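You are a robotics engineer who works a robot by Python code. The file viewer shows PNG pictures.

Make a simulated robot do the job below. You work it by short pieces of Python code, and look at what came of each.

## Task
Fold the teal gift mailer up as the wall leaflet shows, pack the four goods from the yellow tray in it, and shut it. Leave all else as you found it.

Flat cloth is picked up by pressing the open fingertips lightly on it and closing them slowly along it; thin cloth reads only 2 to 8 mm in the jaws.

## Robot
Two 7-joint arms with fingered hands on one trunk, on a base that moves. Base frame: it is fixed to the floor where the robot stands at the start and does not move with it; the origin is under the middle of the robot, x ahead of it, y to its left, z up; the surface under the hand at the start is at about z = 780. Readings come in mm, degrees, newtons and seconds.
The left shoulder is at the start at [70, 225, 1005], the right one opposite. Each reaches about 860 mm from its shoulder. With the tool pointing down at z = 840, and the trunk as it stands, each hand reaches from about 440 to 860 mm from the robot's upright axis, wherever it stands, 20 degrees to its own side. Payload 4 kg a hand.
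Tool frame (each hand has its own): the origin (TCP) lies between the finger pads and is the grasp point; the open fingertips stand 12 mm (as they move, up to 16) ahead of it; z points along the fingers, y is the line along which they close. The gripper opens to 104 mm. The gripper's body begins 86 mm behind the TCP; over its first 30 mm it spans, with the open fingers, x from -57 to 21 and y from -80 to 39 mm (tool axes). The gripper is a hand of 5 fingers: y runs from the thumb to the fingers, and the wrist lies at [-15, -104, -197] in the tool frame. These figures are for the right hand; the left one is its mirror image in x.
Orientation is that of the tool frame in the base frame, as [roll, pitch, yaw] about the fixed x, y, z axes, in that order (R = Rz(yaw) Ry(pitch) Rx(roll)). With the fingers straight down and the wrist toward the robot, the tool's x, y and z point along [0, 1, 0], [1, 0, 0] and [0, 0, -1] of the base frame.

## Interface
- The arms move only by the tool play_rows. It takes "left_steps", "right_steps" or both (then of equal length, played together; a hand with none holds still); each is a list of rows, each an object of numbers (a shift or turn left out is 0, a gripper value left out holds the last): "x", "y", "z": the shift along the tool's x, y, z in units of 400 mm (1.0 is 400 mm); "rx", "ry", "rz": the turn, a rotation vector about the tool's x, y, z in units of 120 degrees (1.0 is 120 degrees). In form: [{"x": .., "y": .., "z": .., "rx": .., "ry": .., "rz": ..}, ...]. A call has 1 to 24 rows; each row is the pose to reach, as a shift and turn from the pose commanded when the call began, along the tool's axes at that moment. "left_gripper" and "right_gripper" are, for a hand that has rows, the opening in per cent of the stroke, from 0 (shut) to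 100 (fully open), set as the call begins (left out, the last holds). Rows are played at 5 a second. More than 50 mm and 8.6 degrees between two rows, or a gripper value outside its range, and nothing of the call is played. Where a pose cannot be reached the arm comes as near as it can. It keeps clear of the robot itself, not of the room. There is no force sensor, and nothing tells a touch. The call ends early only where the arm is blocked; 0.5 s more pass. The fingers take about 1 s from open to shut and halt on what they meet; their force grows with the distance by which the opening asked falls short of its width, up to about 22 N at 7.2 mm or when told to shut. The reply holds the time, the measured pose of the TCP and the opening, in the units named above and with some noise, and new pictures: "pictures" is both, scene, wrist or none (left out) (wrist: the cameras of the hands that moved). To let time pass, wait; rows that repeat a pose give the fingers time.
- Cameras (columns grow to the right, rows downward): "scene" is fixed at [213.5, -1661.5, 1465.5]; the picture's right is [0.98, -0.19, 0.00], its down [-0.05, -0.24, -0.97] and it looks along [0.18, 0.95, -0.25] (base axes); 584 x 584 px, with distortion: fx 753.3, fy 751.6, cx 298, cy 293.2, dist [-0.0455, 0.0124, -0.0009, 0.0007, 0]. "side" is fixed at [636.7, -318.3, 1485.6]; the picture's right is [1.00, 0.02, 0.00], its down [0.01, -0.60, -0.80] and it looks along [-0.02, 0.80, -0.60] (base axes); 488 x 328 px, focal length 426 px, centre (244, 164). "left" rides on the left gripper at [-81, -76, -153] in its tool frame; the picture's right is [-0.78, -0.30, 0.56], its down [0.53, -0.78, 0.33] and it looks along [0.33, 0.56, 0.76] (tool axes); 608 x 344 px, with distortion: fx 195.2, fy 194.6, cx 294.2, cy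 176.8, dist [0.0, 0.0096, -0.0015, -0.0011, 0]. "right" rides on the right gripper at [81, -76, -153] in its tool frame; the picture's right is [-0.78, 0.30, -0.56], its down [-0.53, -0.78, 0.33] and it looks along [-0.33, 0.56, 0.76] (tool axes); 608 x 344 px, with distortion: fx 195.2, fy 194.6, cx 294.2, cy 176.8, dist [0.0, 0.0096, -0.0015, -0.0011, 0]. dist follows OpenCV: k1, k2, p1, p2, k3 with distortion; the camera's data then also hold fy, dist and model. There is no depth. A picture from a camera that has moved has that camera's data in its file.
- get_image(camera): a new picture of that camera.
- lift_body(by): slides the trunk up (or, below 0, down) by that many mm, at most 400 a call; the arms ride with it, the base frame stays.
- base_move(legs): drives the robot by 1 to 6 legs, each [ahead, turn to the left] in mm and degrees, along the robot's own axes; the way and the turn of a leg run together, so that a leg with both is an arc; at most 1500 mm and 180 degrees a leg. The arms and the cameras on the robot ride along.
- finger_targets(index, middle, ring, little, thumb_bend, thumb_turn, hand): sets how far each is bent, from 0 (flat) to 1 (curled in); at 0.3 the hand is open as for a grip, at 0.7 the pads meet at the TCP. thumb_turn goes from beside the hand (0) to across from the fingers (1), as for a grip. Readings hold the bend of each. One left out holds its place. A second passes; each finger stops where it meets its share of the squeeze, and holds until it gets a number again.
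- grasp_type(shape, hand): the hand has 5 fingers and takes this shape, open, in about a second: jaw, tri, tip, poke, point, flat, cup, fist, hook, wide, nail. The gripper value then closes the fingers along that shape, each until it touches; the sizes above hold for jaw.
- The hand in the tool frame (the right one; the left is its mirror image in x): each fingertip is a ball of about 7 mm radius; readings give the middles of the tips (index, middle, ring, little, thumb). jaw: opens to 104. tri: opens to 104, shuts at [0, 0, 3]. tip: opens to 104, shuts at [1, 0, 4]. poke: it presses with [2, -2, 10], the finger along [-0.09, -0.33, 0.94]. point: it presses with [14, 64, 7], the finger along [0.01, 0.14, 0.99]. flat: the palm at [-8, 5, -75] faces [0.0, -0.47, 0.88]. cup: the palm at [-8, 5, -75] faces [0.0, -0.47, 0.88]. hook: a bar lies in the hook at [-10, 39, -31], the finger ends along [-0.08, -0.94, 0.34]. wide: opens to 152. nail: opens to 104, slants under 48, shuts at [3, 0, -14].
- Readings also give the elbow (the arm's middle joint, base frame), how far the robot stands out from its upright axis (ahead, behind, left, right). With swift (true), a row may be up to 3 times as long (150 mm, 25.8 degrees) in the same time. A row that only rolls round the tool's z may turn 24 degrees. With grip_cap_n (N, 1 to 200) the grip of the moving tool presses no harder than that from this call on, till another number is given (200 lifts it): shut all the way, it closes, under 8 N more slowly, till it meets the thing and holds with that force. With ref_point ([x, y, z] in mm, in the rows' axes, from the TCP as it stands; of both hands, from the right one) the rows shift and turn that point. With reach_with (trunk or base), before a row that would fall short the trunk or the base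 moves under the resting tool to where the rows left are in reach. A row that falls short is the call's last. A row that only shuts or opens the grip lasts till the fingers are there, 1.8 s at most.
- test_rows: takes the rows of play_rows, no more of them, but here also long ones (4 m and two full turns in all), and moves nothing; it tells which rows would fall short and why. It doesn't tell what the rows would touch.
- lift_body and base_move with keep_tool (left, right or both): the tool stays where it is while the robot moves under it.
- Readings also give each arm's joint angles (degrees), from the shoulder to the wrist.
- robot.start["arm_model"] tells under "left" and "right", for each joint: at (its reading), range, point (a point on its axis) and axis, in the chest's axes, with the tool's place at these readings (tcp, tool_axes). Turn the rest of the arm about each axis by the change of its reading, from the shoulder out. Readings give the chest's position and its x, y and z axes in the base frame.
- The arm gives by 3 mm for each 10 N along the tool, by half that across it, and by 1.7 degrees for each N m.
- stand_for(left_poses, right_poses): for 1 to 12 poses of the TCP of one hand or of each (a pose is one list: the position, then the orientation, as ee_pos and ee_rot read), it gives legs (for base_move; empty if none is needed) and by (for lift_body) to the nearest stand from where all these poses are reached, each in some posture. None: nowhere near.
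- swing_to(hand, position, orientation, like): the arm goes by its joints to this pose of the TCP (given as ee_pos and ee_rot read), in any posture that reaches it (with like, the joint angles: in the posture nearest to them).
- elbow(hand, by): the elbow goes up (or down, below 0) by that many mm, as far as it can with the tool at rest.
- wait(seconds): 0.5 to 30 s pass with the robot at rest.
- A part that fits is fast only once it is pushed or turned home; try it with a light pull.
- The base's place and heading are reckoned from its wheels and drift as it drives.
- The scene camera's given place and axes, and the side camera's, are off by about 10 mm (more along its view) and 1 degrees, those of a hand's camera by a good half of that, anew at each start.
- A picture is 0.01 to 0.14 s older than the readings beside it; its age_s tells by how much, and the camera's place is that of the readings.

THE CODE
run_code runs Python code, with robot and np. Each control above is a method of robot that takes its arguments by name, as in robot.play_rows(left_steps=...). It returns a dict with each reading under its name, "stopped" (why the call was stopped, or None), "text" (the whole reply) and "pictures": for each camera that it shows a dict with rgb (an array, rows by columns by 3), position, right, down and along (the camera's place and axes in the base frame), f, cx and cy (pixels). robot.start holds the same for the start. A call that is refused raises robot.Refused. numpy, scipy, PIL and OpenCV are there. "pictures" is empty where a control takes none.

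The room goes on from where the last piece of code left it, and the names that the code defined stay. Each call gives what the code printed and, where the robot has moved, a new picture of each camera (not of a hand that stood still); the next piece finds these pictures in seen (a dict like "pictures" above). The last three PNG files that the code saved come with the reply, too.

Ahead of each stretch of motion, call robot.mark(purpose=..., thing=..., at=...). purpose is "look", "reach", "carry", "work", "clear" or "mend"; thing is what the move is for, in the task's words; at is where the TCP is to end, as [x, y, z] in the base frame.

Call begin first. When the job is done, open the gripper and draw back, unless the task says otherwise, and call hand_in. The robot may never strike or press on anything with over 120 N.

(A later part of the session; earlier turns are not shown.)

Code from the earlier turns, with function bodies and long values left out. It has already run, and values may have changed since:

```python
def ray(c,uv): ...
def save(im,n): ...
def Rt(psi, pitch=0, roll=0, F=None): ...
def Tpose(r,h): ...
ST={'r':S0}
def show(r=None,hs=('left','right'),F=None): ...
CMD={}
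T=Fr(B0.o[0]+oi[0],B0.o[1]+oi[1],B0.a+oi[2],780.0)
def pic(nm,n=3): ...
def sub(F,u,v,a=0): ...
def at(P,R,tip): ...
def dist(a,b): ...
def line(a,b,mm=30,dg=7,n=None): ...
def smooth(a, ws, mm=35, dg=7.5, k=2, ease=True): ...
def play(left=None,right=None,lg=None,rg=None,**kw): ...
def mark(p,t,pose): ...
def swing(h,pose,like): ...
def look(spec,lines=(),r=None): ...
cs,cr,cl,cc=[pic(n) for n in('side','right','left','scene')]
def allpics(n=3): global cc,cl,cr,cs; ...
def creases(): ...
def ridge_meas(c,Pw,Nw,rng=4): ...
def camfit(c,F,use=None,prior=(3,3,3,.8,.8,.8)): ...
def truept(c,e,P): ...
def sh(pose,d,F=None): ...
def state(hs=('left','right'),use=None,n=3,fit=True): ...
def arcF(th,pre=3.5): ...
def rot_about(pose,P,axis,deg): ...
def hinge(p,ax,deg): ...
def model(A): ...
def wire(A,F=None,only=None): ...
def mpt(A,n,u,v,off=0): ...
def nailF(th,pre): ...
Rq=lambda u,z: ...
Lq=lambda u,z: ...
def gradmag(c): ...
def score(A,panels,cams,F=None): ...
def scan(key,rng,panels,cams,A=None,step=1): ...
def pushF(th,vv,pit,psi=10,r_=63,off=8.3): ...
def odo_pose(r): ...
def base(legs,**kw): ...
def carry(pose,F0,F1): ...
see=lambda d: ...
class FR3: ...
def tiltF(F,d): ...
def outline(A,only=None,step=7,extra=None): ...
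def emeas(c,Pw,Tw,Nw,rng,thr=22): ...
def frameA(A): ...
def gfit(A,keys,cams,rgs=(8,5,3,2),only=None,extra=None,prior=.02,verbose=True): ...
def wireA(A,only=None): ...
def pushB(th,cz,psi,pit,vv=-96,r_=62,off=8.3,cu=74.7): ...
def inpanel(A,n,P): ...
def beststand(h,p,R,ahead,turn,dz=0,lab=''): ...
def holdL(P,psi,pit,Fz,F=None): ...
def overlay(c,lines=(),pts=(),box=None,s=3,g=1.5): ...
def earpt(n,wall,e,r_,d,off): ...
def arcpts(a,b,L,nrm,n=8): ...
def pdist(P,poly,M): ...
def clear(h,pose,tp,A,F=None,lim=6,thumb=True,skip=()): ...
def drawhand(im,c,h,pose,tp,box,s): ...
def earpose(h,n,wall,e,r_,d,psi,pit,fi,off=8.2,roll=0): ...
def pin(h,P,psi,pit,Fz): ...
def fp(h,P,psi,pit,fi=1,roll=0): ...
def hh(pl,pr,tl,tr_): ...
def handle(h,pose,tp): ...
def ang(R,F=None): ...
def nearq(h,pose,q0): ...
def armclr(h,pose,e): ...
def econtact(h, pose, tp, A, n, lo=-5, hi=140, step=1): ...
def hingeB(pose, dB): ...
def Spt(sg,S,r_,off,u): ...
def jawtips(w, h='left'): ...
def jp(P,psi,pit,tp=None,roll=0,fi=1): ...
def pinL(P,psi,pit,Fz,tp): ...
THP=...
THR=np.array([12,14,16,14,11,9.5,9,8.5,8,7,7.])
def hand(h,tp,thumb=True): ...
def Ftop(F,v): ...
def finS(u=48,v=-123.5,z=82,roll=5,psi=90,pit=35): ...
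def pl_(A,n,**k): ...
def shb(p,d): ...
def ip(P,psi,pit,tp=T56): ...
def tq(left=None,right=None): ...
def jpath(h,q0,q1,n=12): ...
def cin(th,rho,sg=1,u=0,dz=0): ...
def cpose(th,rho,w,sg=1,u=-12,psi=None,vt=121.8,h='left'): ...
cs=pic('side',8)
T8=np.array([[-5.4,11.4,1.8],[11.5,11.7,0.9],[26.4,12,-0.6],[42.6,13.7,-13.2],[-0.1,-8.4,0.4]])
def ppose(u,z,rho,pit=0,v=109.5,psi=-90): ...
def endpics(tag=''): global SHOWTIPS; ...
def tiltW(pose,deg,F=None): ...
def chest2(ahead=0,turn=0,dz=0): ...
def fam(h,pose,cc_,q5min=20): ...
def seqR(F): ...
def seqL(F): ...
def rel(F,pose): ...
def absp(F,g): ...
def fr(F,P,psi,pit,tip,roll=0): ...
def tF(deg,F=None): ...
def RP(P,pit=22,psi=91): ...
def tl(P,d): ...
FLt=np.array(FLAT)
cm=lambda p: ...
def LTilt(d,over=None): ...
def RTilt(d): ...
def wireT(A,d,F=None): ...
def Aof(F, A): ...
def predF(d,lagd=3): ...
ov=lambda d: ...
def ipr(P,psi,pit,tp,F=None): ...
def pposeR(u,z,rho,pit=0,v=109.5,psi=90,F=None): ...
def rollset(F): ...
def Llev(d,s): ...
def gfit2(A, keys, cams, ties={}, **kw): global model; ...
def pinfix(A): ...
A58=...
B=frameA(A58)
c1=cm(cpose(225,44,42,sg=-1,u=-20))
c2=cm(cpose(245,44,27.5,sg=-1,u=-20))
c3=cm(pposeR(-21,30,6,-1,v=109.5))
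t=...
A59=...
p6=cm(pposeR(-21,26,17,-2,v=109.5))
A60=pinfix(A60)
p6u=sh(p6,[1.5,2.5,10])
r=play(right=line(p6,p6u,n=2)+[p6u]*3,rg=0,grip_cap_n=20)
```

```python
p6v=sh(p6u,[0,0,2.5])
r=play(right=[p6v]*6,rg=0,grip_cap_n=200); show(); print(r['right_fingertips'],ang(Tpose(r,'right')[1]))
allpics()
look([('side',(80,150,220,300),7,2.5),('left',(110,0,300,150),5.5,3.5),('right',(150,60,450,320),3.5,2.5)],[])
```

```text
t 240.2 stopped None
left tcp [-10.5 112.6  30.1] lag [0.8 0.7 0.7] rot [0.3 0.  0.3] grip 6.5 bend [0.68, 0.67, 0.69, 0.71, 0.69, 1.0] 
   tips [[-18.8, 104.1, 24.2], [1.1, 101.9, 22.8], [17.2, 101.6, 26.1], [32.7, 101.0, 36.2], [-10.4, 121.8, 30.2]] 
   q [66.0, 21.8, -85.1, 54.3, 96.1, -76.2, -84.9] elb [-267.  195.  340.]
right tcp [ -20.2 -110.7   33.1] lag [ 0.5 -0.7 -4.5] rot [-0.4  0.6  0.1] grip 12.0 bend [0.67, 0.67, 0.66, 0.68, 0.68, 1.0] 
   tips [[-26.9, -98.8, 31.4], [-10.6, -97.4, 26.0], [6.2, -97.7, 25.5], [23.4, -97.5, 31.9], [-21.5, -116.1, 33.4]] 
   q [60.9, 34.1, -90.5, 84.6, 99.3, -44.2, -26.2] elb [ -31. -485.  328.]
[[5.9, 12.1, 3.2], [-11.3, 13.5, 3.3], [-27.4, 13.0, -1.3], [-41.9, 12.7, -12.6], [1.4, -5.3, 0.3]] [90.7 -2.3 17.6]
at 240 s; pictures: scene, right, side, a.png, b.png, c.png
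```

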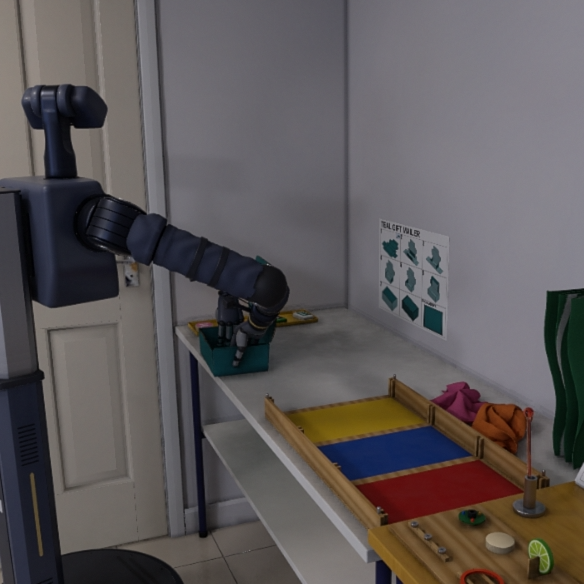

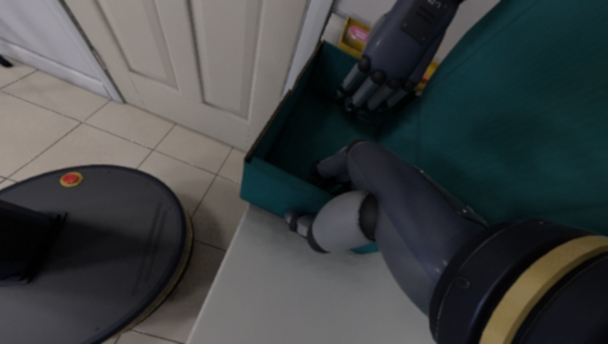

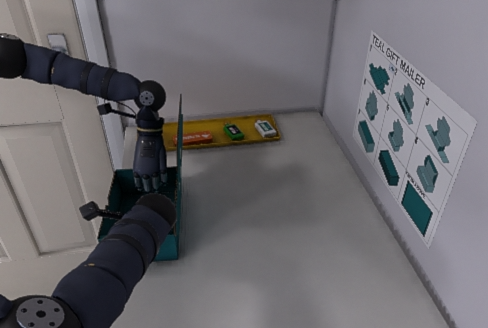

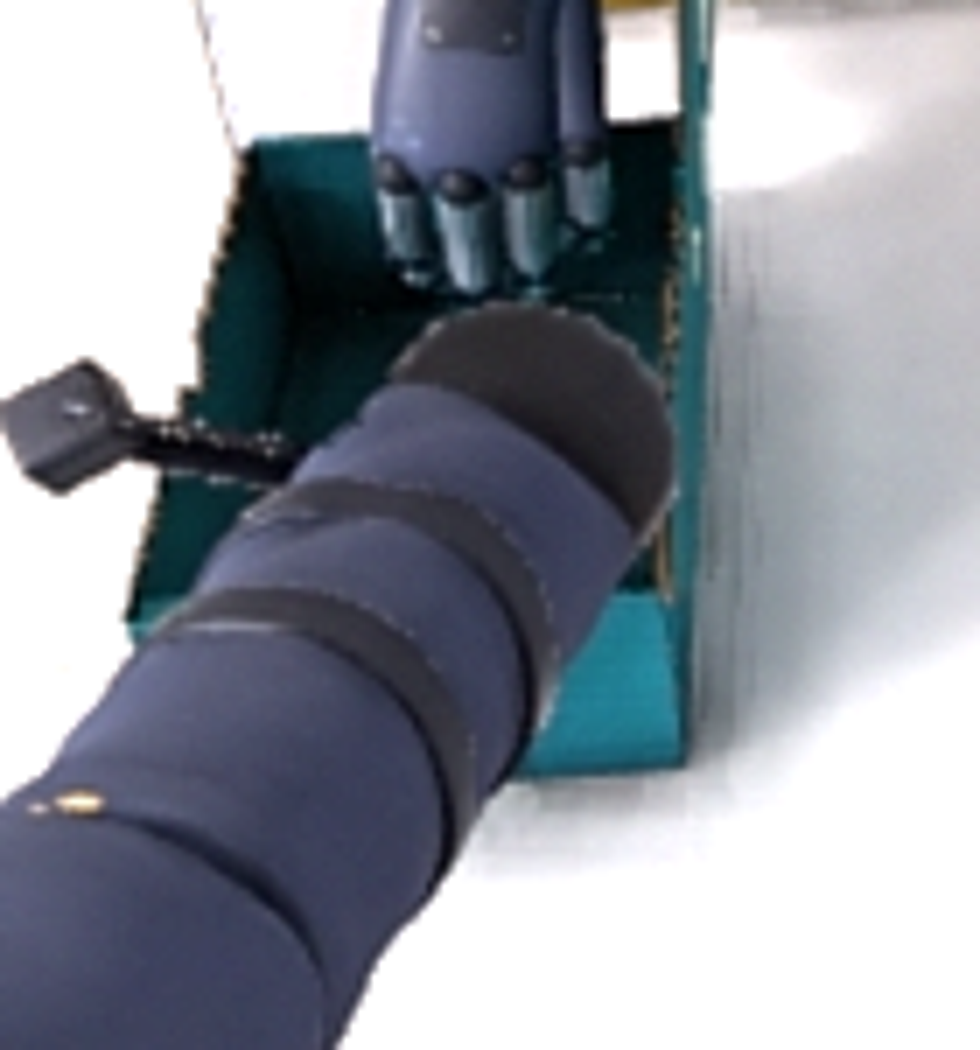

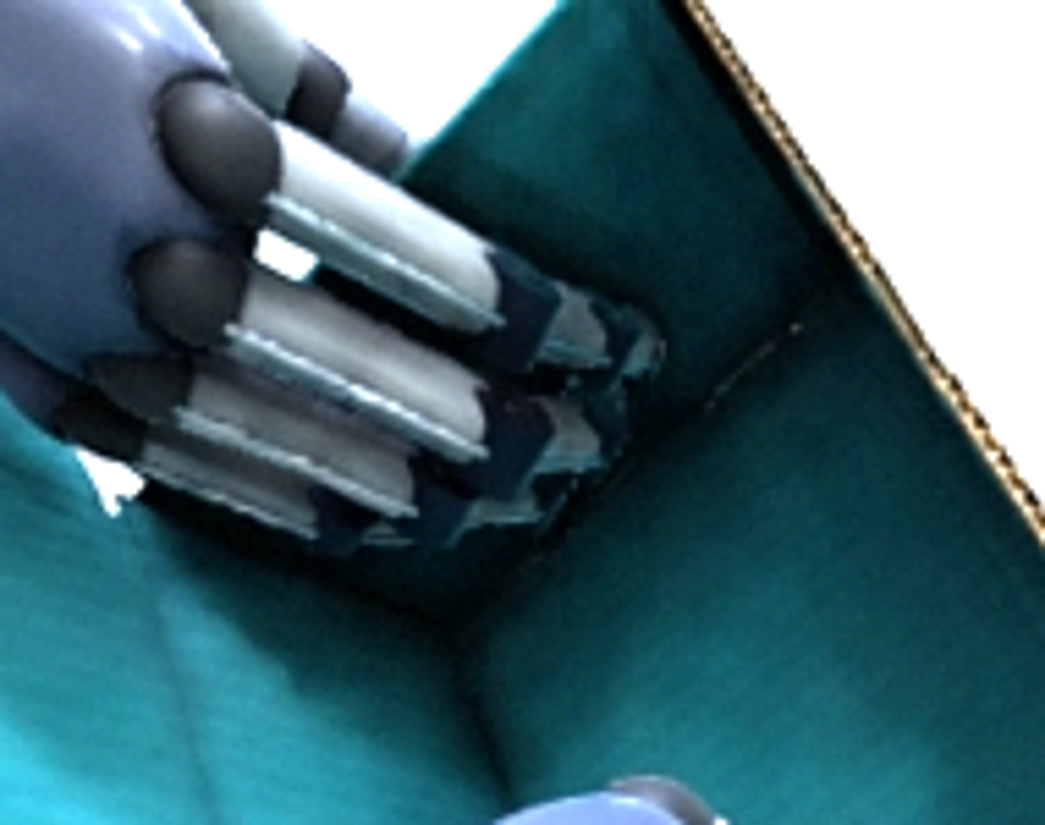

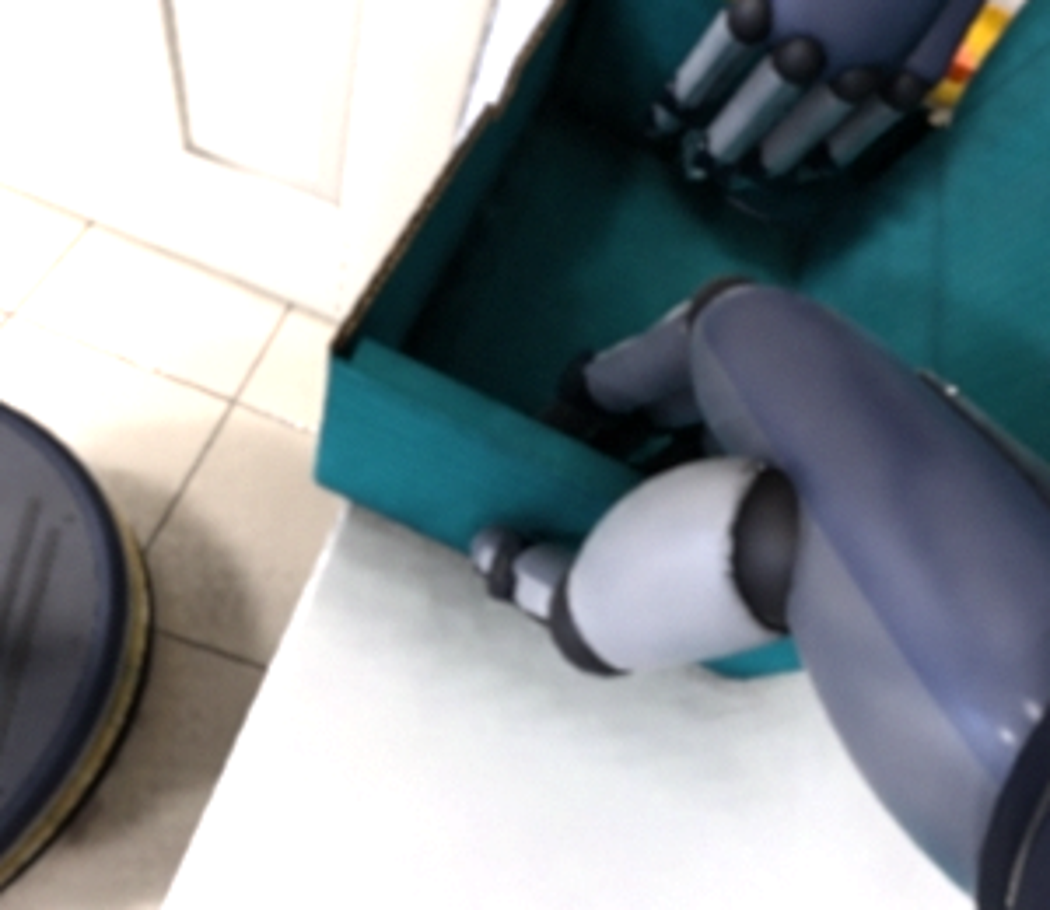

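```python
p6b=sh(pposeR(-22,27,18.5,-2,v=107),[-.7,0,2]); p7=sh(pposeR(-22.5,13,26.5,-2,v=107),[-.7,0,1.5])
print(clear('right',pposeR(-21,24,24.5,-2,v=107),T8*[-1,1,1],{**A60,'Tr':90,'Ir':90},lim=8))
mark('work','right inner wall of the mailer: press its top down',p7)
r=play(right=line(CMD['right'],p6b,n=2)+line(p6b,p7,n=4)+[p7],rg=0,grip_cap_n=18); show(); print(r['right_fingertips'],ang(Tpose(r,'right')[1]))
p=Tpose(r,'right'); print('MCP',B.l(p[0]+p[1]@[-46,14,-80]).round(1))
allpics()
look([('scene',(190,310,290,390),10,2.5),('left',(110,0,300,150),5.5,3.5),('right',(150,60,450,320),3.5,2.5)],[])
```

```text
['floor:r8 4', 'L:palm 5', 'efr:t10 -2', 'ebr:l0 8', 'Sr:t10 -4', 'Tr:t3 0', 'Ir:i8 1', 'Dr:cuff -13', 'table:r8 6']
t 241.6 stopped None
left tcp [-12.4 113.2  31.2] lag [-1.1  1.3  1.8] rot [ 0.6 -0.2  0.5] grip 6.5 bend [0.68, 0.67, 0.69, 0.71, 0.69, 1.0] 
   tips [[-20.7, 104.8, 25.3], [-0.8, 102.6, 23.9], [15.3, 102.4, 27.2], [30.8, 101.8, 37.4], [-12.3, 122.5, 31.3]] 
   q [65.9, 21.8, -85.1, 53.9, 96.0, -76.1, -85.1] elb [-267.  195.  340.]
right tcp [ -19.9 -106.9   22.7] lag [3.3 1.6 8.2] rot [ 0.5 -0.7  0.2] grip 12.6 bend [0.7, 0.7, 0.68, 0.68, 0.66, 1.0] 
   tips [[-27.0, -98.7, 23.1], [-11.2, -97.1, 16.6], [5.0, -95.7, 10.8], [24.7, -93.5, 15.6], [-23.1, -118.2, 23.0]] 
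   q [57.0, 30.1, -85.5, 73.5, 109.9, -51.2, -36.1] elb [ -38. -469.  305.]
[[6.5, 8.4, 2.5], [-10.6, 9.8, 1.4], [-27.7, 11.0, -0.4], [-43.3, 12.7, -13.4], [3.1, -11.2, 1.4]] [91.1 -1.3 25.8]
MCP [ 56.  -90.3  74.4]
at 242 s; pictures: scene, right, side, a.png, b.png, c.png
```

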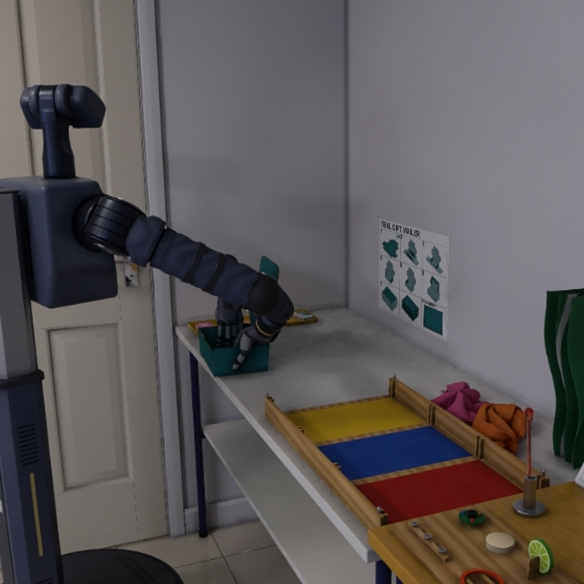

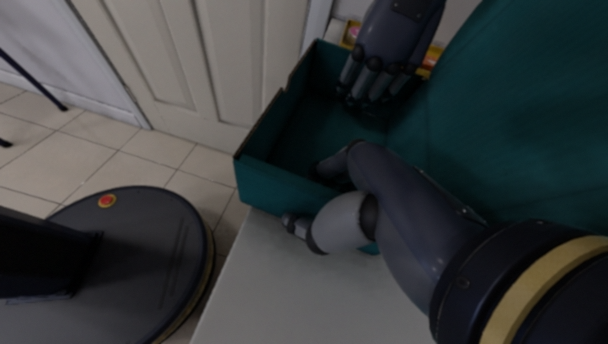

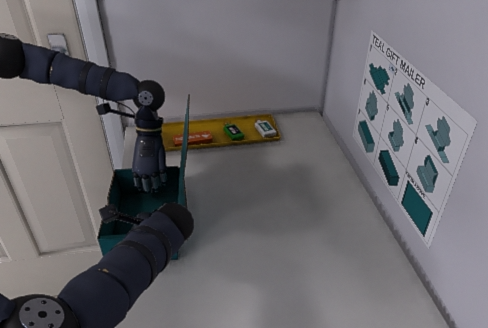

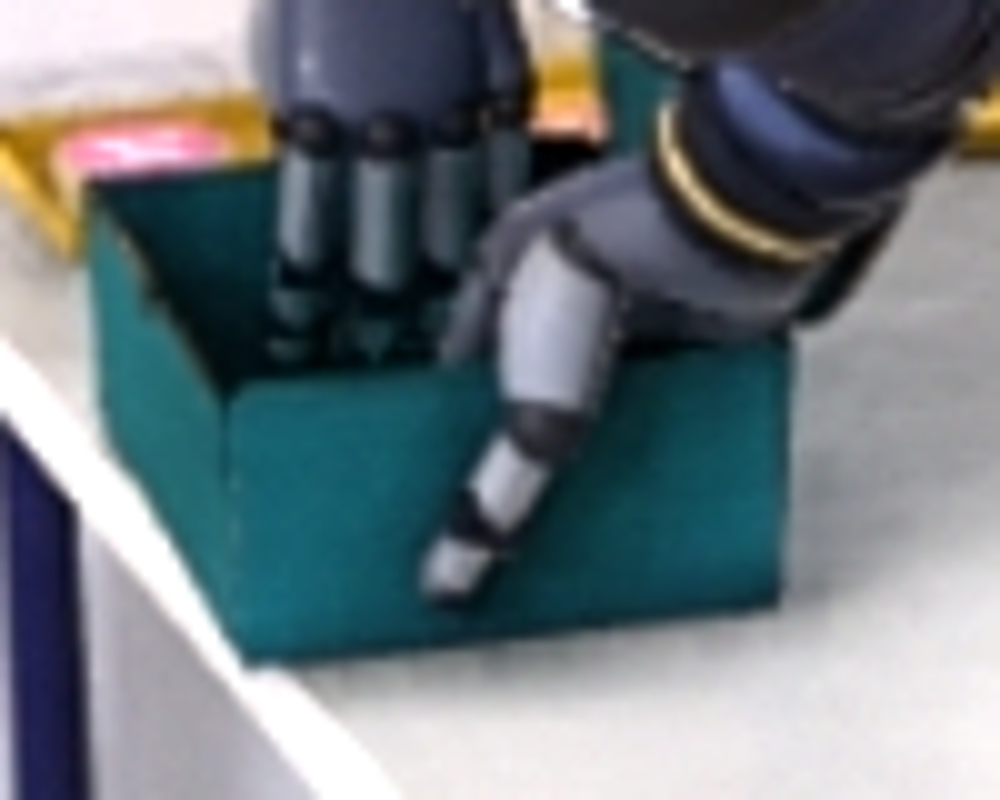

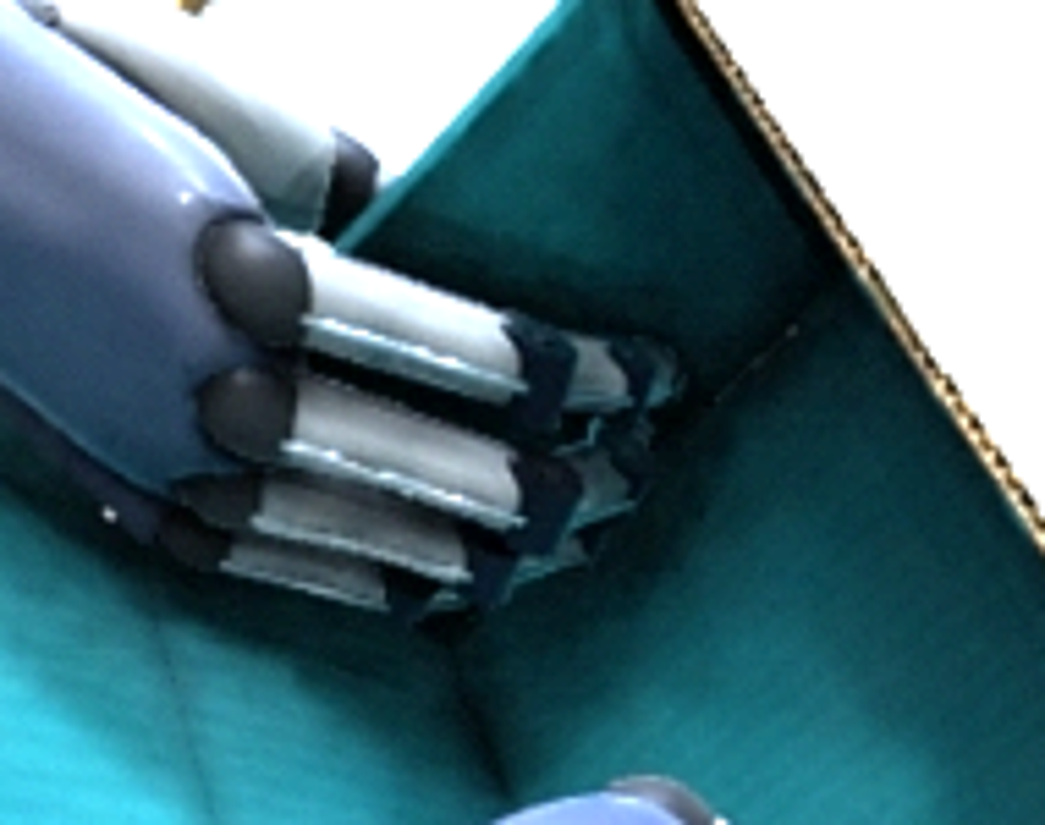

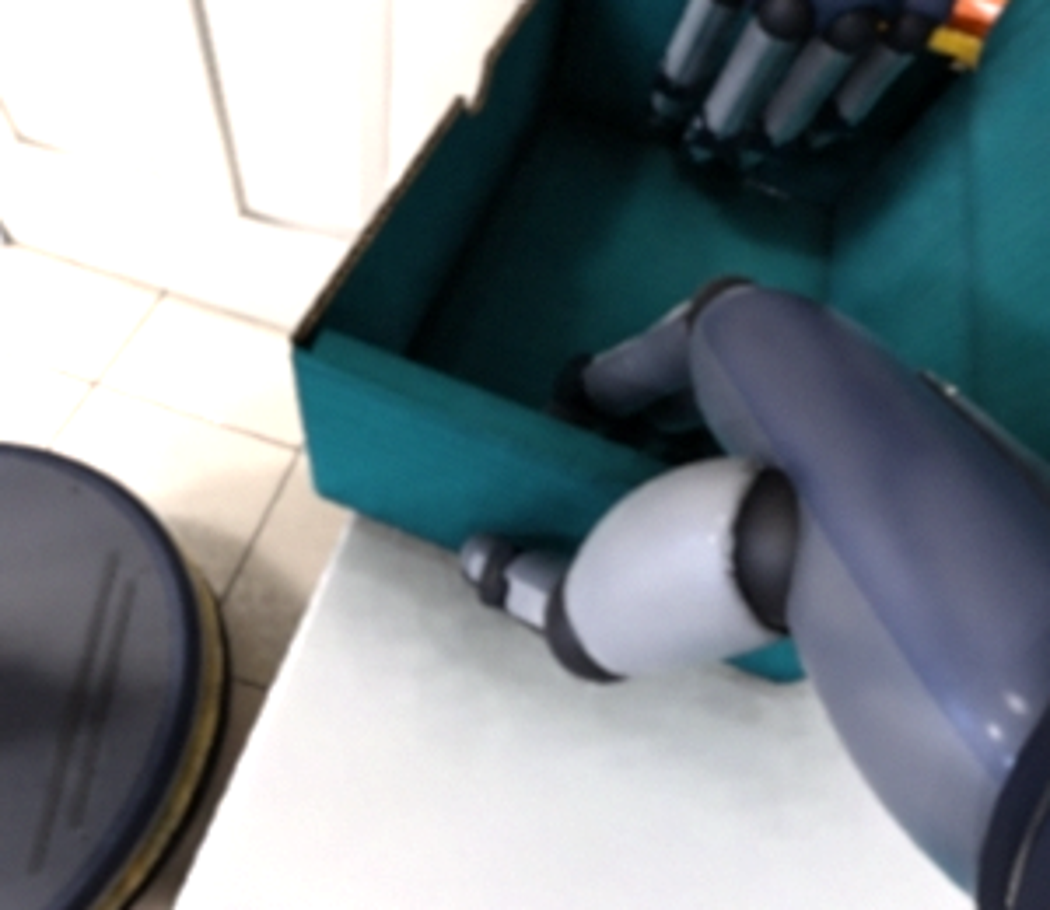

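```python
print(ST['r']['text'][-200:])
p5=sh(pposeR(-15,32,4,-4,v=106.5),[-.7,0,2])
S5=[p7]+smooth(CMD['right'],[sh(pposeR(-21,29,20,-2,v=106.5),[-.7,0,2]),p5],9,6,k=1)
mark('clear','right inner wall of the mailer',p5)
r=play(right=S5,rg=24); show(); print(r['right_fingertips'])
allpics(); A61=gfit({**A60,'Tr':90,'Ir':90,'Sr':90,'efr':90,'ebr':90},['u','v','yaw','B','L'],[cs,cc]); A61=pinfix(A61)
look([('scene',(190,290,290,390),10,2.5),('left',(110,0,300,150),5.5,3.5),('right',(150,60,450,320),3.5,2.5)],[])
```

```text
y, heading: [-46.8, 82.3, 29.5]
stands out: [668.0, 270.0, 398.0, 445.0]
chest position: [-50.1, 81.8, 1246.3]
chest axes: [[0.8699, 0.4932, 0.0031], [-0.4932, 0.8699, 0.0006], [-0.0024, -0.002, 1.0]]
t 244.6 stopped None
left tcp [ -9.5 109.8  29.6] lag [ 1.7 -2.1  0.2] rot [0.2 0.1 0.3] grip 6.4 bend [0.68, 0.67, 0.7, 0.71, 0.68, 1.0] 
   tips [[-17.9, 101.3, 23.8], [0.1, 100.6, 21.3], [18.1, 98.9, 25.6], [33.7, 98.3, 35.6], [-10.4, 119.4, 30.3]] 
   q [65.9, 21.8, -85.1, 54.4, 96.1, -76.2, -84.9] elb [-267.  195.  340.]
right tcp [ -15.8 -108.6   31.1] lag [-0.1 -0.6 -3. ] rot [-0.3  0.4  0. ] grip 37.8 bend [0.56, 0.56, 0.56, 0.56, 0.55, 1.0] 
   tips [[-22.0, -83.9, 26.5], [-5.6, -84.4, 25.3], [11.8, -82.7, 26.3], [27.2, -79.8, 37.4], [-16.1, -134.7, 30.1]] 
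   q [65.2, 34.4, -97.3, 92.8, 77.1, -38.4, -8.9] elb [ -23. -487.  348.]
[[5.8, 25.0, 3.2], [-10.6, 24.5, 3.2], [-27.9, 26.0, 0.7], [-42.4, 28.0, -11.7], [0.2, -26.0, 3.0]]
u=-83.5±0.5 v=6.5±0.6 yaw=-1.4±0.3 B=90.6±0.9 L=-2.8±2.3 n [44, 71] med 0.61
pinch gauge dv 11.2
at 245 s; pictures: scene, right, side, a.png, b.png, c.png
```

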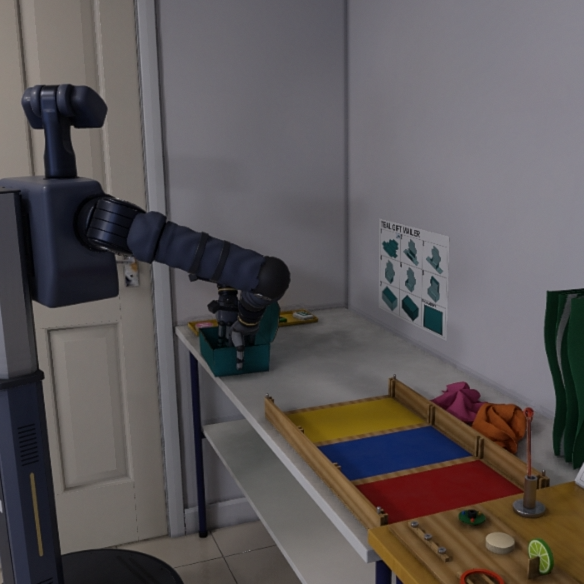

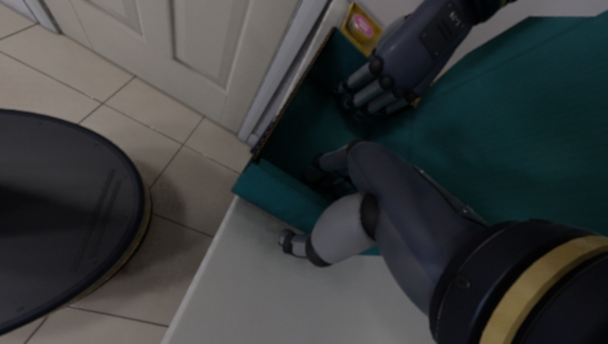

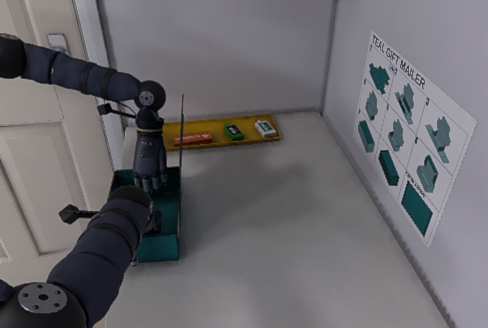

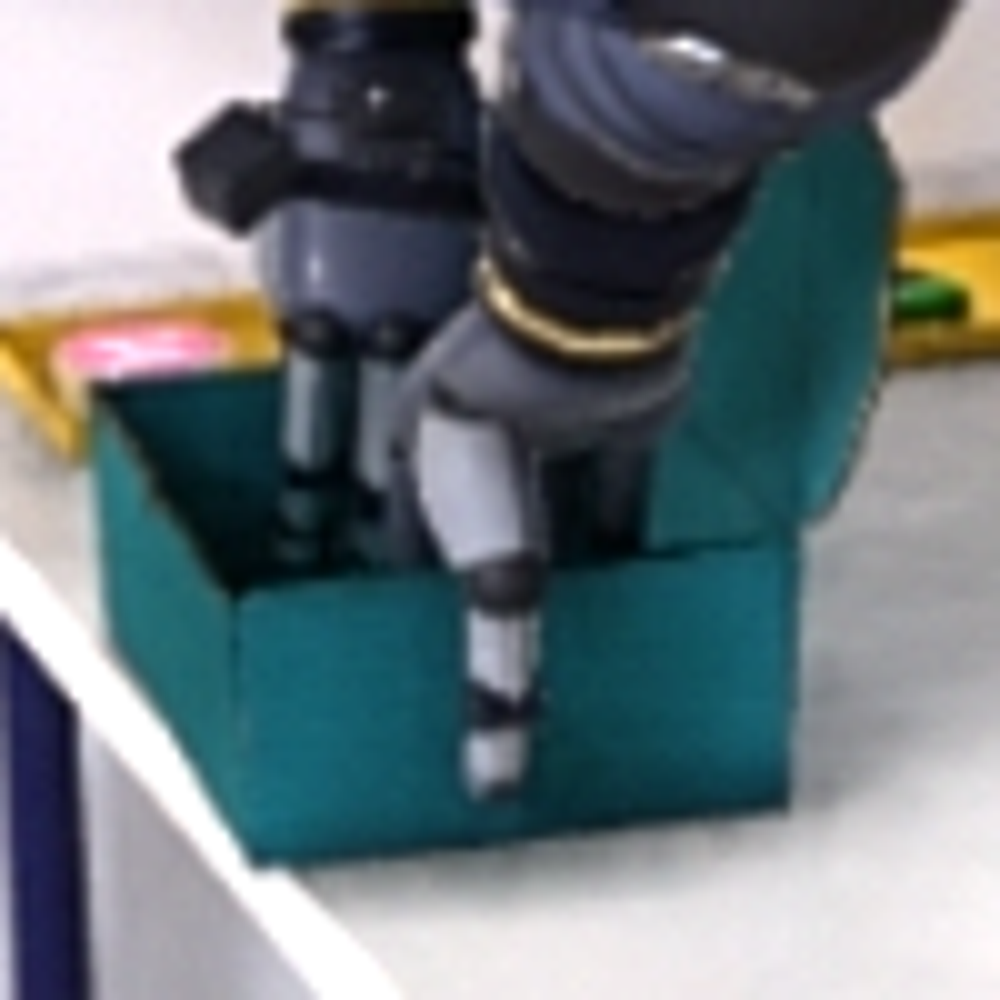

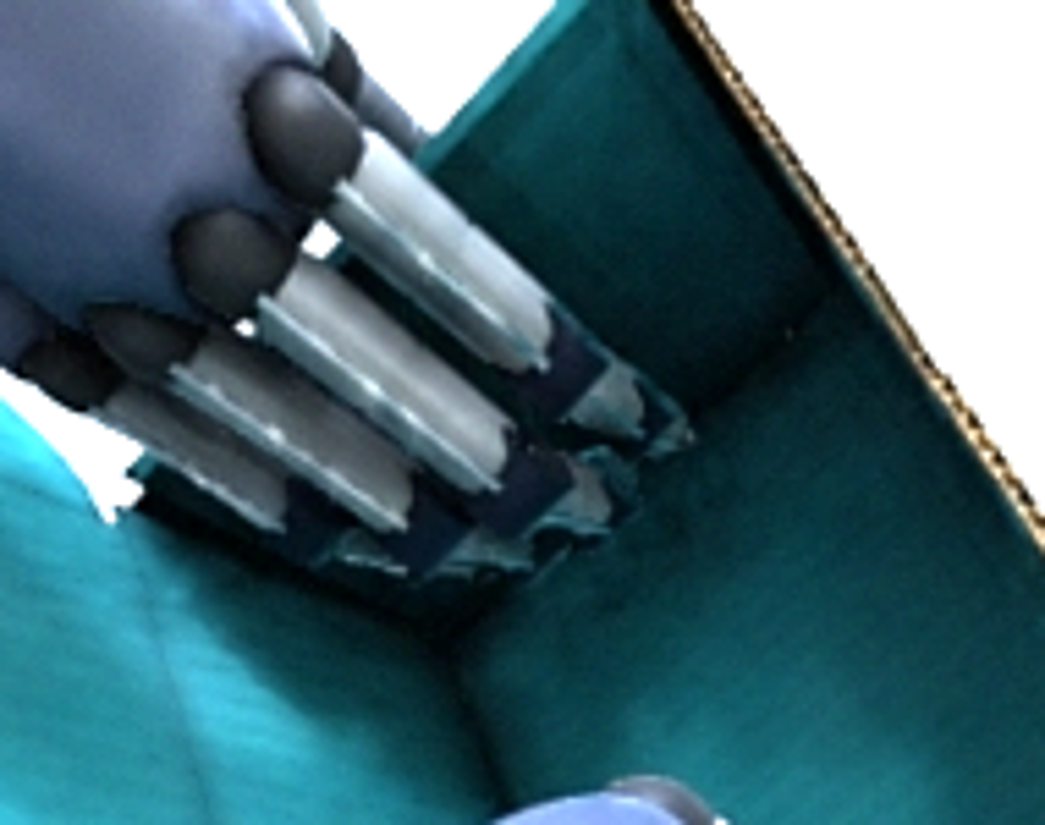

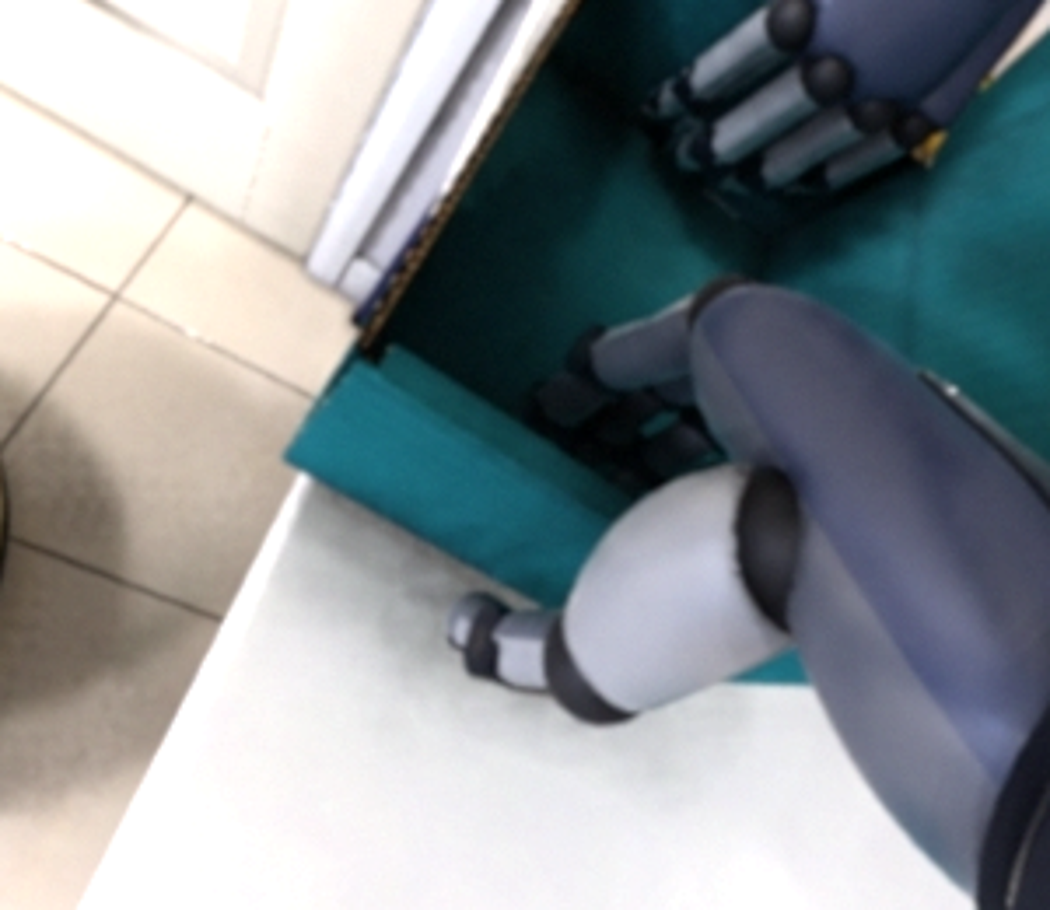

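```python
A61=gfit({**A60,'Tr':90,'Ir':90,'Sr':90,'efr':90,'ebr':90,'v':18,'u':-83},['u','yaw','B'],[cs,cc],rgs=(4,3,2)); A61=pinfix(A61); B=frameA(A61)
cs8=pic('side',12)
save(overlay(cs8,[],[],(170,110,290,160),10,1.6),'a.png')
cc8=pic('scene',12)
save(overlay(cc8,[],[],(175,300,325,340),8,1.6),'b.png')
look([('side',(80,150,220,300),7,2.5)],wireA(A61)) if False else None
print(T.o,T.a)
```

```text
u=-82.5±0.4 yaw=-2.6±0.2 B=87.6±0.5 n [27, 78] med 1.68
pinch gauge dv -0.4
[478.12124865 384.11150984 780.        ] 11.074408984795378
at 245 s; pictures: a.png, b.png
```

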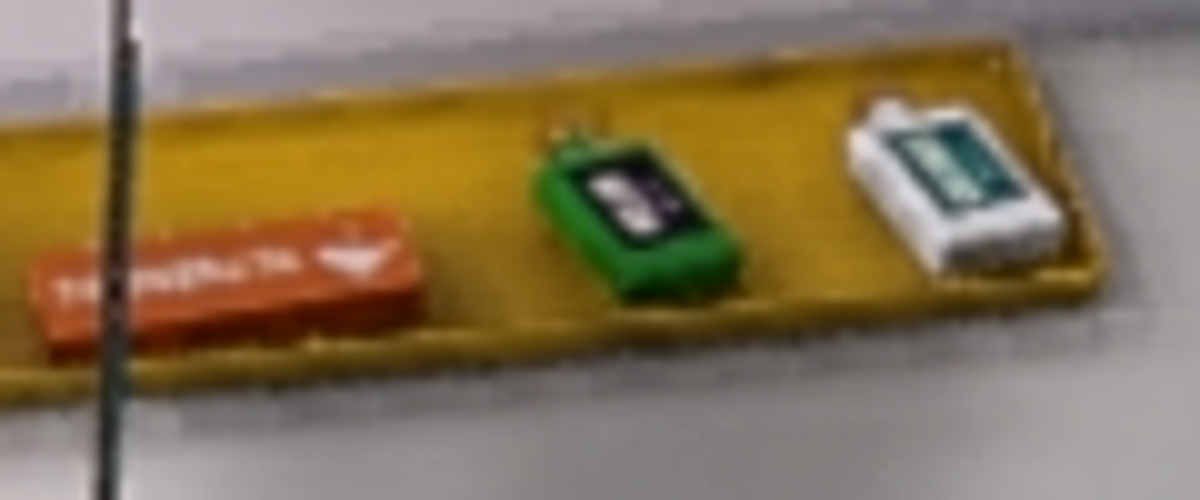

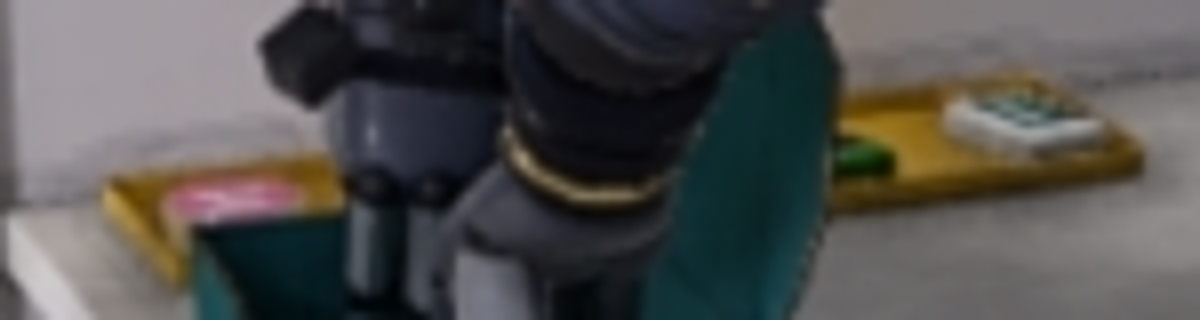

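```python
def onz(c,uv,z):
    t,v=ray(c,uv); return T.l(t+v*((780+z-t[2])/v[:,2:3]))
def px(p,org=(170,110),s=10): return (np.array(p,float)+.5)/s-.5+np.array(org)
for nm,P,z in(('carton',[(30,262),(400,205),(425,272),(55,322)],22),('green',[(540,172),(650,142),(742,245),(622,275)],22),('white',[(852,135),(970,106),(1062,212),(940,240)],22),('caps',[(565,125),(878,98)],13),('tray',[(1015,42),(1105,265)],14)):
    Q=onz(cs8,px(P),z); print(nm,Q[:,:2].round().tolist(),'mid',Q.mean(0).round(),'sides',np.linalg.norm(Q-np.roll(Q,1,0),axis=1).round())
def Rflat(h,yawin,down=0,F=None):
    # flat hand on edge, thumb up, fingers pointing back (+u) and inboard by yawin, dipping by down
    F=F or B; sg=1 if h=='left' else -1
    fd=np.array([0,.82,.572]); pn=np.array([0,-.572,.82])
    a=np.radians(yawin); d=np.radians(down)
    f=np.array([np.cos(a)*np.cos(d),-sg*np.sin(a),-np.cos(a)*np.sin(d)]); n=np.array([-np.sin(a)*np.cos(d),-sg*np.cos(a),np.sin(a)*np.sin(d)])
    return F.R@np.c_[f,n,np.cross(f,n)]@np.c_[fd,pn,np.cross(fd,pn)].T
FLL=FLt*[-1,1,1]
def lidpt(r,d,L,D,sg,off=0,u0=77.5,z0=76):
    # point of the dust flap (r along the lid, d out from its crease), off toward its outer face
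    D=np.radians(D); L=np.radians(L); v=103+d*np.cos(D)+off*np.sin(D); f=d*np.sin(D)-off*np.cos(D)
    return np.array([u0-r*np.sin(L)-f*np.cos(L),sg*v,z0+r*np.cos(L)-f*np.sin(L)])
def rep(lab,h,p,cc_):
    s=fam(h,p,cc_,q5min=-200)
    if s is None: print('  ',lab,h,'--'); return
    print('  ',lab,h,'mg',round(s[0]),s[1].round().astype(int),'elb',T.l(s[2]).round(),'wr',T.l(p[0]+p[1]@[15 if h=='left' else -15,-104,-197]).round())
for ahead,turn,dz,bx in((235,0,0,(195,20,14)),(235,0,-120,(195,20,14))):
    cc_=chest2(ahead,turn,dz); Fb=sub(T,*bx); print('base',T.l(cc_[0]).round(),bx)
    for h,sg,tp in(('left',1,FLL),('right',-1,FLt)):
        rep('flap0',h,at(Fb.w(lidpt(90,65,0,0,sg)+[15,3*sg,0]),Rflat(h,30,0,Fb),tp[1]),cc_)
        rep('flap90',h,at(Fb.w(lidpt(95,48,0,93,sg,8)),Rflat(h,25,0,Fb),tp[1]),cc_)
        rep('flapL50',h,at(Fb.w(lidpt(100,45,50,93,sg,8)),Rflat(h,25,15,Fb),tp[1]),cc_)
        rep('wallpinch',h,(Fb.w([-12,110*sg,40]),Rt(-90*sg,-10 if sg>0 else -4,F=Fb)),cc_)
    rep('white','left',(T.w([272,362,15]),Rt(15,0,F=T)),cc_); rep('green','left',(T.w([172,362,15]),Rt(15,0,F=T)),cc_)
    rep('carton90','left',(T.w([47,345,15]),Rt(90,0,F=T)),cc_); rep('carton-90','left',(T.w([47,345,15]),Rt(-90,-25,F=T)),cc_); rep('tin','left',(T.w([-80,375,15]),Rt(30,0,F=T)),cc_)
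    rep('box0','left',(Fb.w([0,0,15]),Rt(0,0,F=Fb)),cc_); rep('box-90','left',(Fb.w([0,0,15]),Rt(-90,0,F=Fb)),cc_); rep('box90','left',(Fb.w([0,0,15]),Rt(90,0,F=Fb)),cc_)
    rep('tuck','right',(Fb.w([-60,0,170]),Rt(0,0,F=Fb)),cc_); rep('tuck2','right',(Fb.w([-40,0,100]),Rt(0,25,F=Fb)),cc_)
```

```text
carton [[-14.0, 345.0], [96.0, 357.0], [99.0, 321.0], [-8.0, 313.0]] mid [ 43. 334.  22.] sides [ 33. 110.  37. 107.]
green [[139.0, 368.0], [174.0, 380.0], [192.0, 319.0], [155.0, 310.0]] mid [165. 344.  22.] sides [61. 37. 63. 38.]
white [[235.0, 373.0], [274.0, 384.0], [288.0, 321.0], [250.0, 312.0]] mid [262. 348.  22.] sides [63. 40. 64. 40.]
caps [[151.0, 408.0], [249.0, 407.0]] mid [200. 408.  13.] sides [98. 98.]
tray [[298.0, 432.0], [297.0, 303.0]] mid [298. 367.  14.] sides [129. 129.]
base [-350. -119.  466.] (195, 20, 14)
   flap0 left mg 45 [ 12  26 -18  86 119 -38   0] elb [-322.  277.  178.] wr [-13. 308. 162.]
   flap90 left mg 40 [  0  22 -21 104  99 -24  13] elb [-377.  234.  158.] wr [-67. 210. 167.]
   flapL50 left mg 33 [-13  12  -9 111  74 -40  35] elb [-425.  163.  146.] wr [-116.  198.  163.]
   wallpinch left mg 46 [ 66  23 -87  66  95 -59 -59] elb [-120.  311.  338.] wr [155. 194. 252.]
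   flap0 right mg 46 [  0  23   1  93 109 -44   5] elb [-151. -423.  161.] wr [ 147. -332.  162.]
   flap90 right mg 34 [  40   59  -89  110  -90  -35 -126] elb [ -11. -531.  324.] wr [  53. -271.  167.]
   flapL50 right mg 28 [  58   59 -118  116  -75  -43 -127] elb [  18. -523.  360.] wr [   4. -283.  163.]
   wallpinch right mg 56 [ 65  39 -91  77 105 -50 -60] elb [  81. -413.  353.] wr [ 246. -173.  244.]
   white left mg 31 [ 51  10 -15  33  21 -45  -5] elb [-120.  248.  274.] wr [168. 350. 212.]
   green left mg 65 [ 52  42 -73  71  44 -40  38] elb [-225.  380.  313.] wr [ 68. 350. 212.]
   carton90 left mg 30 [  72   41 -110   91   45  -85  137] elb [-187.  387.  377.] wr [ 32. 241. 212.]
   carton-90 left mg 51 [ 66  46 -94  75  92 -64 -83] elb [-217.  401.  368.] wr [ 62. 356. 237.]
   tin left mg 29 [-13  11  21 115  17 -69  -3] elb [-431.  168.  148.] wr [-178.  336.  212.]
   box0 left mg 33 [ 54  10 -86  78  19 -68  75] elb [-114.  236.  273.] wr [ 90.   9. 212.]
   box-90 left mg 31 [ 61   8 -84  51 102 -53 -67] elb [-89. 236. 310.] wr [184. 125. 212.]
   box90 left --
   tuck right mg 31 [  95   22 -114  113   47  -76  108] elb [ 118. -311.  485.] wr [ 40. -34. 367.]
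   tuck2 right mg 35 [ 15  13 -51 109 -32 -74  59] elb [-102. -334.  155.] wr [-12. -47. 235.]
base [-350. -119.  346.] (195, 20, 14)
   flap0 left mg 42 [ 14  19  -3 102  88 -50  33] elb [-296.  247.   48.] wr [-13. 308. 162.]
   flap90 left mg 23 [  3  12  -9 121  65 -43  49] elb [-343.  192.   24.] wr [-67. 210. 167.]
   flapL50 left mg 15 [ -7   0   0 129  56 -63  55] elb [-376.  111.   16.] wr [-116.  198.  163.]
   wallpinch left mg 48 [ 77  28 -86  78  99 -67 -49] elb [-119.  339.  279.] wr [155. 194. 252.]
   flap0 right mg 35 [  7  13  15 109  83 -59  34] elb [-133. -367.   30.] wr [ 147. -332.  162.]
   flap90 right mg 17 [ -5   4   7 127  65 -52  43] elb [-211. -336.   16.] wr [  53. -271.  167.]
   flapL50 right mg 9 [-14   3   8 135  58 -59  56] elb [-265. -348.   22.] wr [   4. -283.  163.]
   wallpinch right mg 56 [ 79  44 -91  88 107 -58 -50] elb [  89. -437.  296.] wr [ 246. -173.  244.]
   white left mg 53 [ 70  31 -75  55  59 -49  25] elb [-141.  351.  252.] wr [168. 350. 212.]
   green left mg 59 [ 62  50 -72  85  51 -54  37] elb [-236.  408.  245.] wr [ 68. 350. 212.]
   carton90 left mg 22 [  88   47 -112  104   56  -93  135] elb [-200.  409.  332.] wr [ 32. 241. 212.]
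   carton-90 left mg 41 [ 81  53 -96  87  97 -74 -77] elb [-233.  422.  310.] wr [ 62. 356. 237.]
   tin left mg 15 [ -4  13  26 129  20 -93  -2] elb [-384.  197.   26.] wr [-178.  336.  212.]
   box0 left mg 36 [ 76  13 -97  91  39 -74  84] elb [-72. 269. 266.] wr [ 90.   9. 212.]
   box-90 left mg 38 [ 72  15 -83  67 101 -59 -52] elb [-84. 278. 246.] wr [184. 125. 212.]
   box90 left mg 6 [  78  -17  -99   43   66 -109  145] elb [-31. 105. 278.] wr [206. -85. 212.]
   tuck right mg 28 [ 111   24 -109  116   66  -78  102] elb [ 100. -327.  453.] wr [ 40. -34. 367.]
   tuck2 right mg 22 [ 19   2 -41 122 -29 -88  38] elb [ -97. -272.   38.] wr [-12. -47. 235.]
at 245 s; pictures: none, as the robot has not moved
```

```python
for w in (38,48,60,70,108,118):
    tp=jawtips(w); P,R,N=hand('left',tp)
    for pit in (-12,0,12):
        Q=P@Rt(0,pit,F=T).T@T.R+[0,0,16]; m=(Q[:,2]-R*.5<77); lo=Q[:,2]-R<24
        print(w,pit,'y',(Q[m,0]-R[m]).min().round(),(Q[m,0]+R[m]).max().round(),'x',(Q[m,1]-R[m]).min().round(),(Q[m,1]+R[m]).max().round(),'| low y',(Q[lo,0]-R[lo]).min().round(),(Q[lo,0]+R[lo]).max().round(),'zmin',(Q[:,2]-R).min().round(1))
print(THP,THR)
```

```text
38 -12 y -35.0 66.0 x -21.0 55.0 | low y -34.0 62.0 zmin -0.3
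38 0 y -41.0 59.0 x -21.0 55.0 | low y -36.0 52.0 zmin 5.0
38 12 y -56.0 51.0 x -24.0 54.0 | low y -42.0 42.0 zmin 0.6
48 -12 y -38.0 68.0 x -21.0 55.0 | low y -38.0 65.0 zmin -1.4
48 0 y -43.0 61.0 x -21.0 55.0 | low y -40.0 48.0 zmin 5.0
48 12 y -57.0 53.0 x -24.0 54.0 | low y -46.0 46.0 zmin -0.4
60 -12 y -44.0 72.0 x -21.0 55.0 | low y -44.0 63.0 zmin -1.9
60 0 y -48.0 64.0 x -21.0 54.0 | low y -46.0 54.0 zmin 5.8
60 12 y -59.0 57.0 x -24.0 54.0 | low y -51.0 44.0 zmin -1.7
70 -12 y -49.0 74.0 x -21.0 55.0 | low y -49.0 67.0 zmin -2.9
70 0 y -52.0 66.0 x -21.0 54.0 | low y -51.0 58.0 zmin 5.8
70 12 y -60.0 59.0 x -24.0 53.0 | low y -55.0 49.0 zmin -2.6
108 -12 y -68.0 80.0 x -20.0 55.0 | low y -68.0 78.0 zmin -6.2
108 0 y -69.0 74.0 x -21.0 54.0 | low y -69.0 72.0 zmin 6.4
108 12 y -71.0 69.0 x -24.0 54.0 | low y -71.0 67.0 zmin -4.5
118 -12 y -72.0 83.0 x -20.0 55.0 | low y 57.0 82.0 zmin -3.7
118 0 y -74.0 78.0 x -21.0 54.0 | low y -74.0 76.0 zmin 10.0
118 12 y -75.0 72.0 x -24.0 53.0 | low y -75.0 71.0 zmin -2.0
[[  11.   -25.  -100. ]
 [   9.5  -30.   -86. ]
 [   8.   -36.   -72. ]
 [   7.   -41.   -62. ]
 [   6.   -46.   -52. ]
 [   4.5  -50.   -45. ]
 [   3.   -53.   -38. ]
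 [   2.   -57.   -30. ]
 [   1.   -61.   -22. ]
 [   0.5  -63.   -11. ]
 [   0.   -64.     0. ]] [12.  14.  16.  14.  11.   9.5  9.   8.5  8.   7.   7. ]
at 245 s; pictures: none, as the robot has not moved
```

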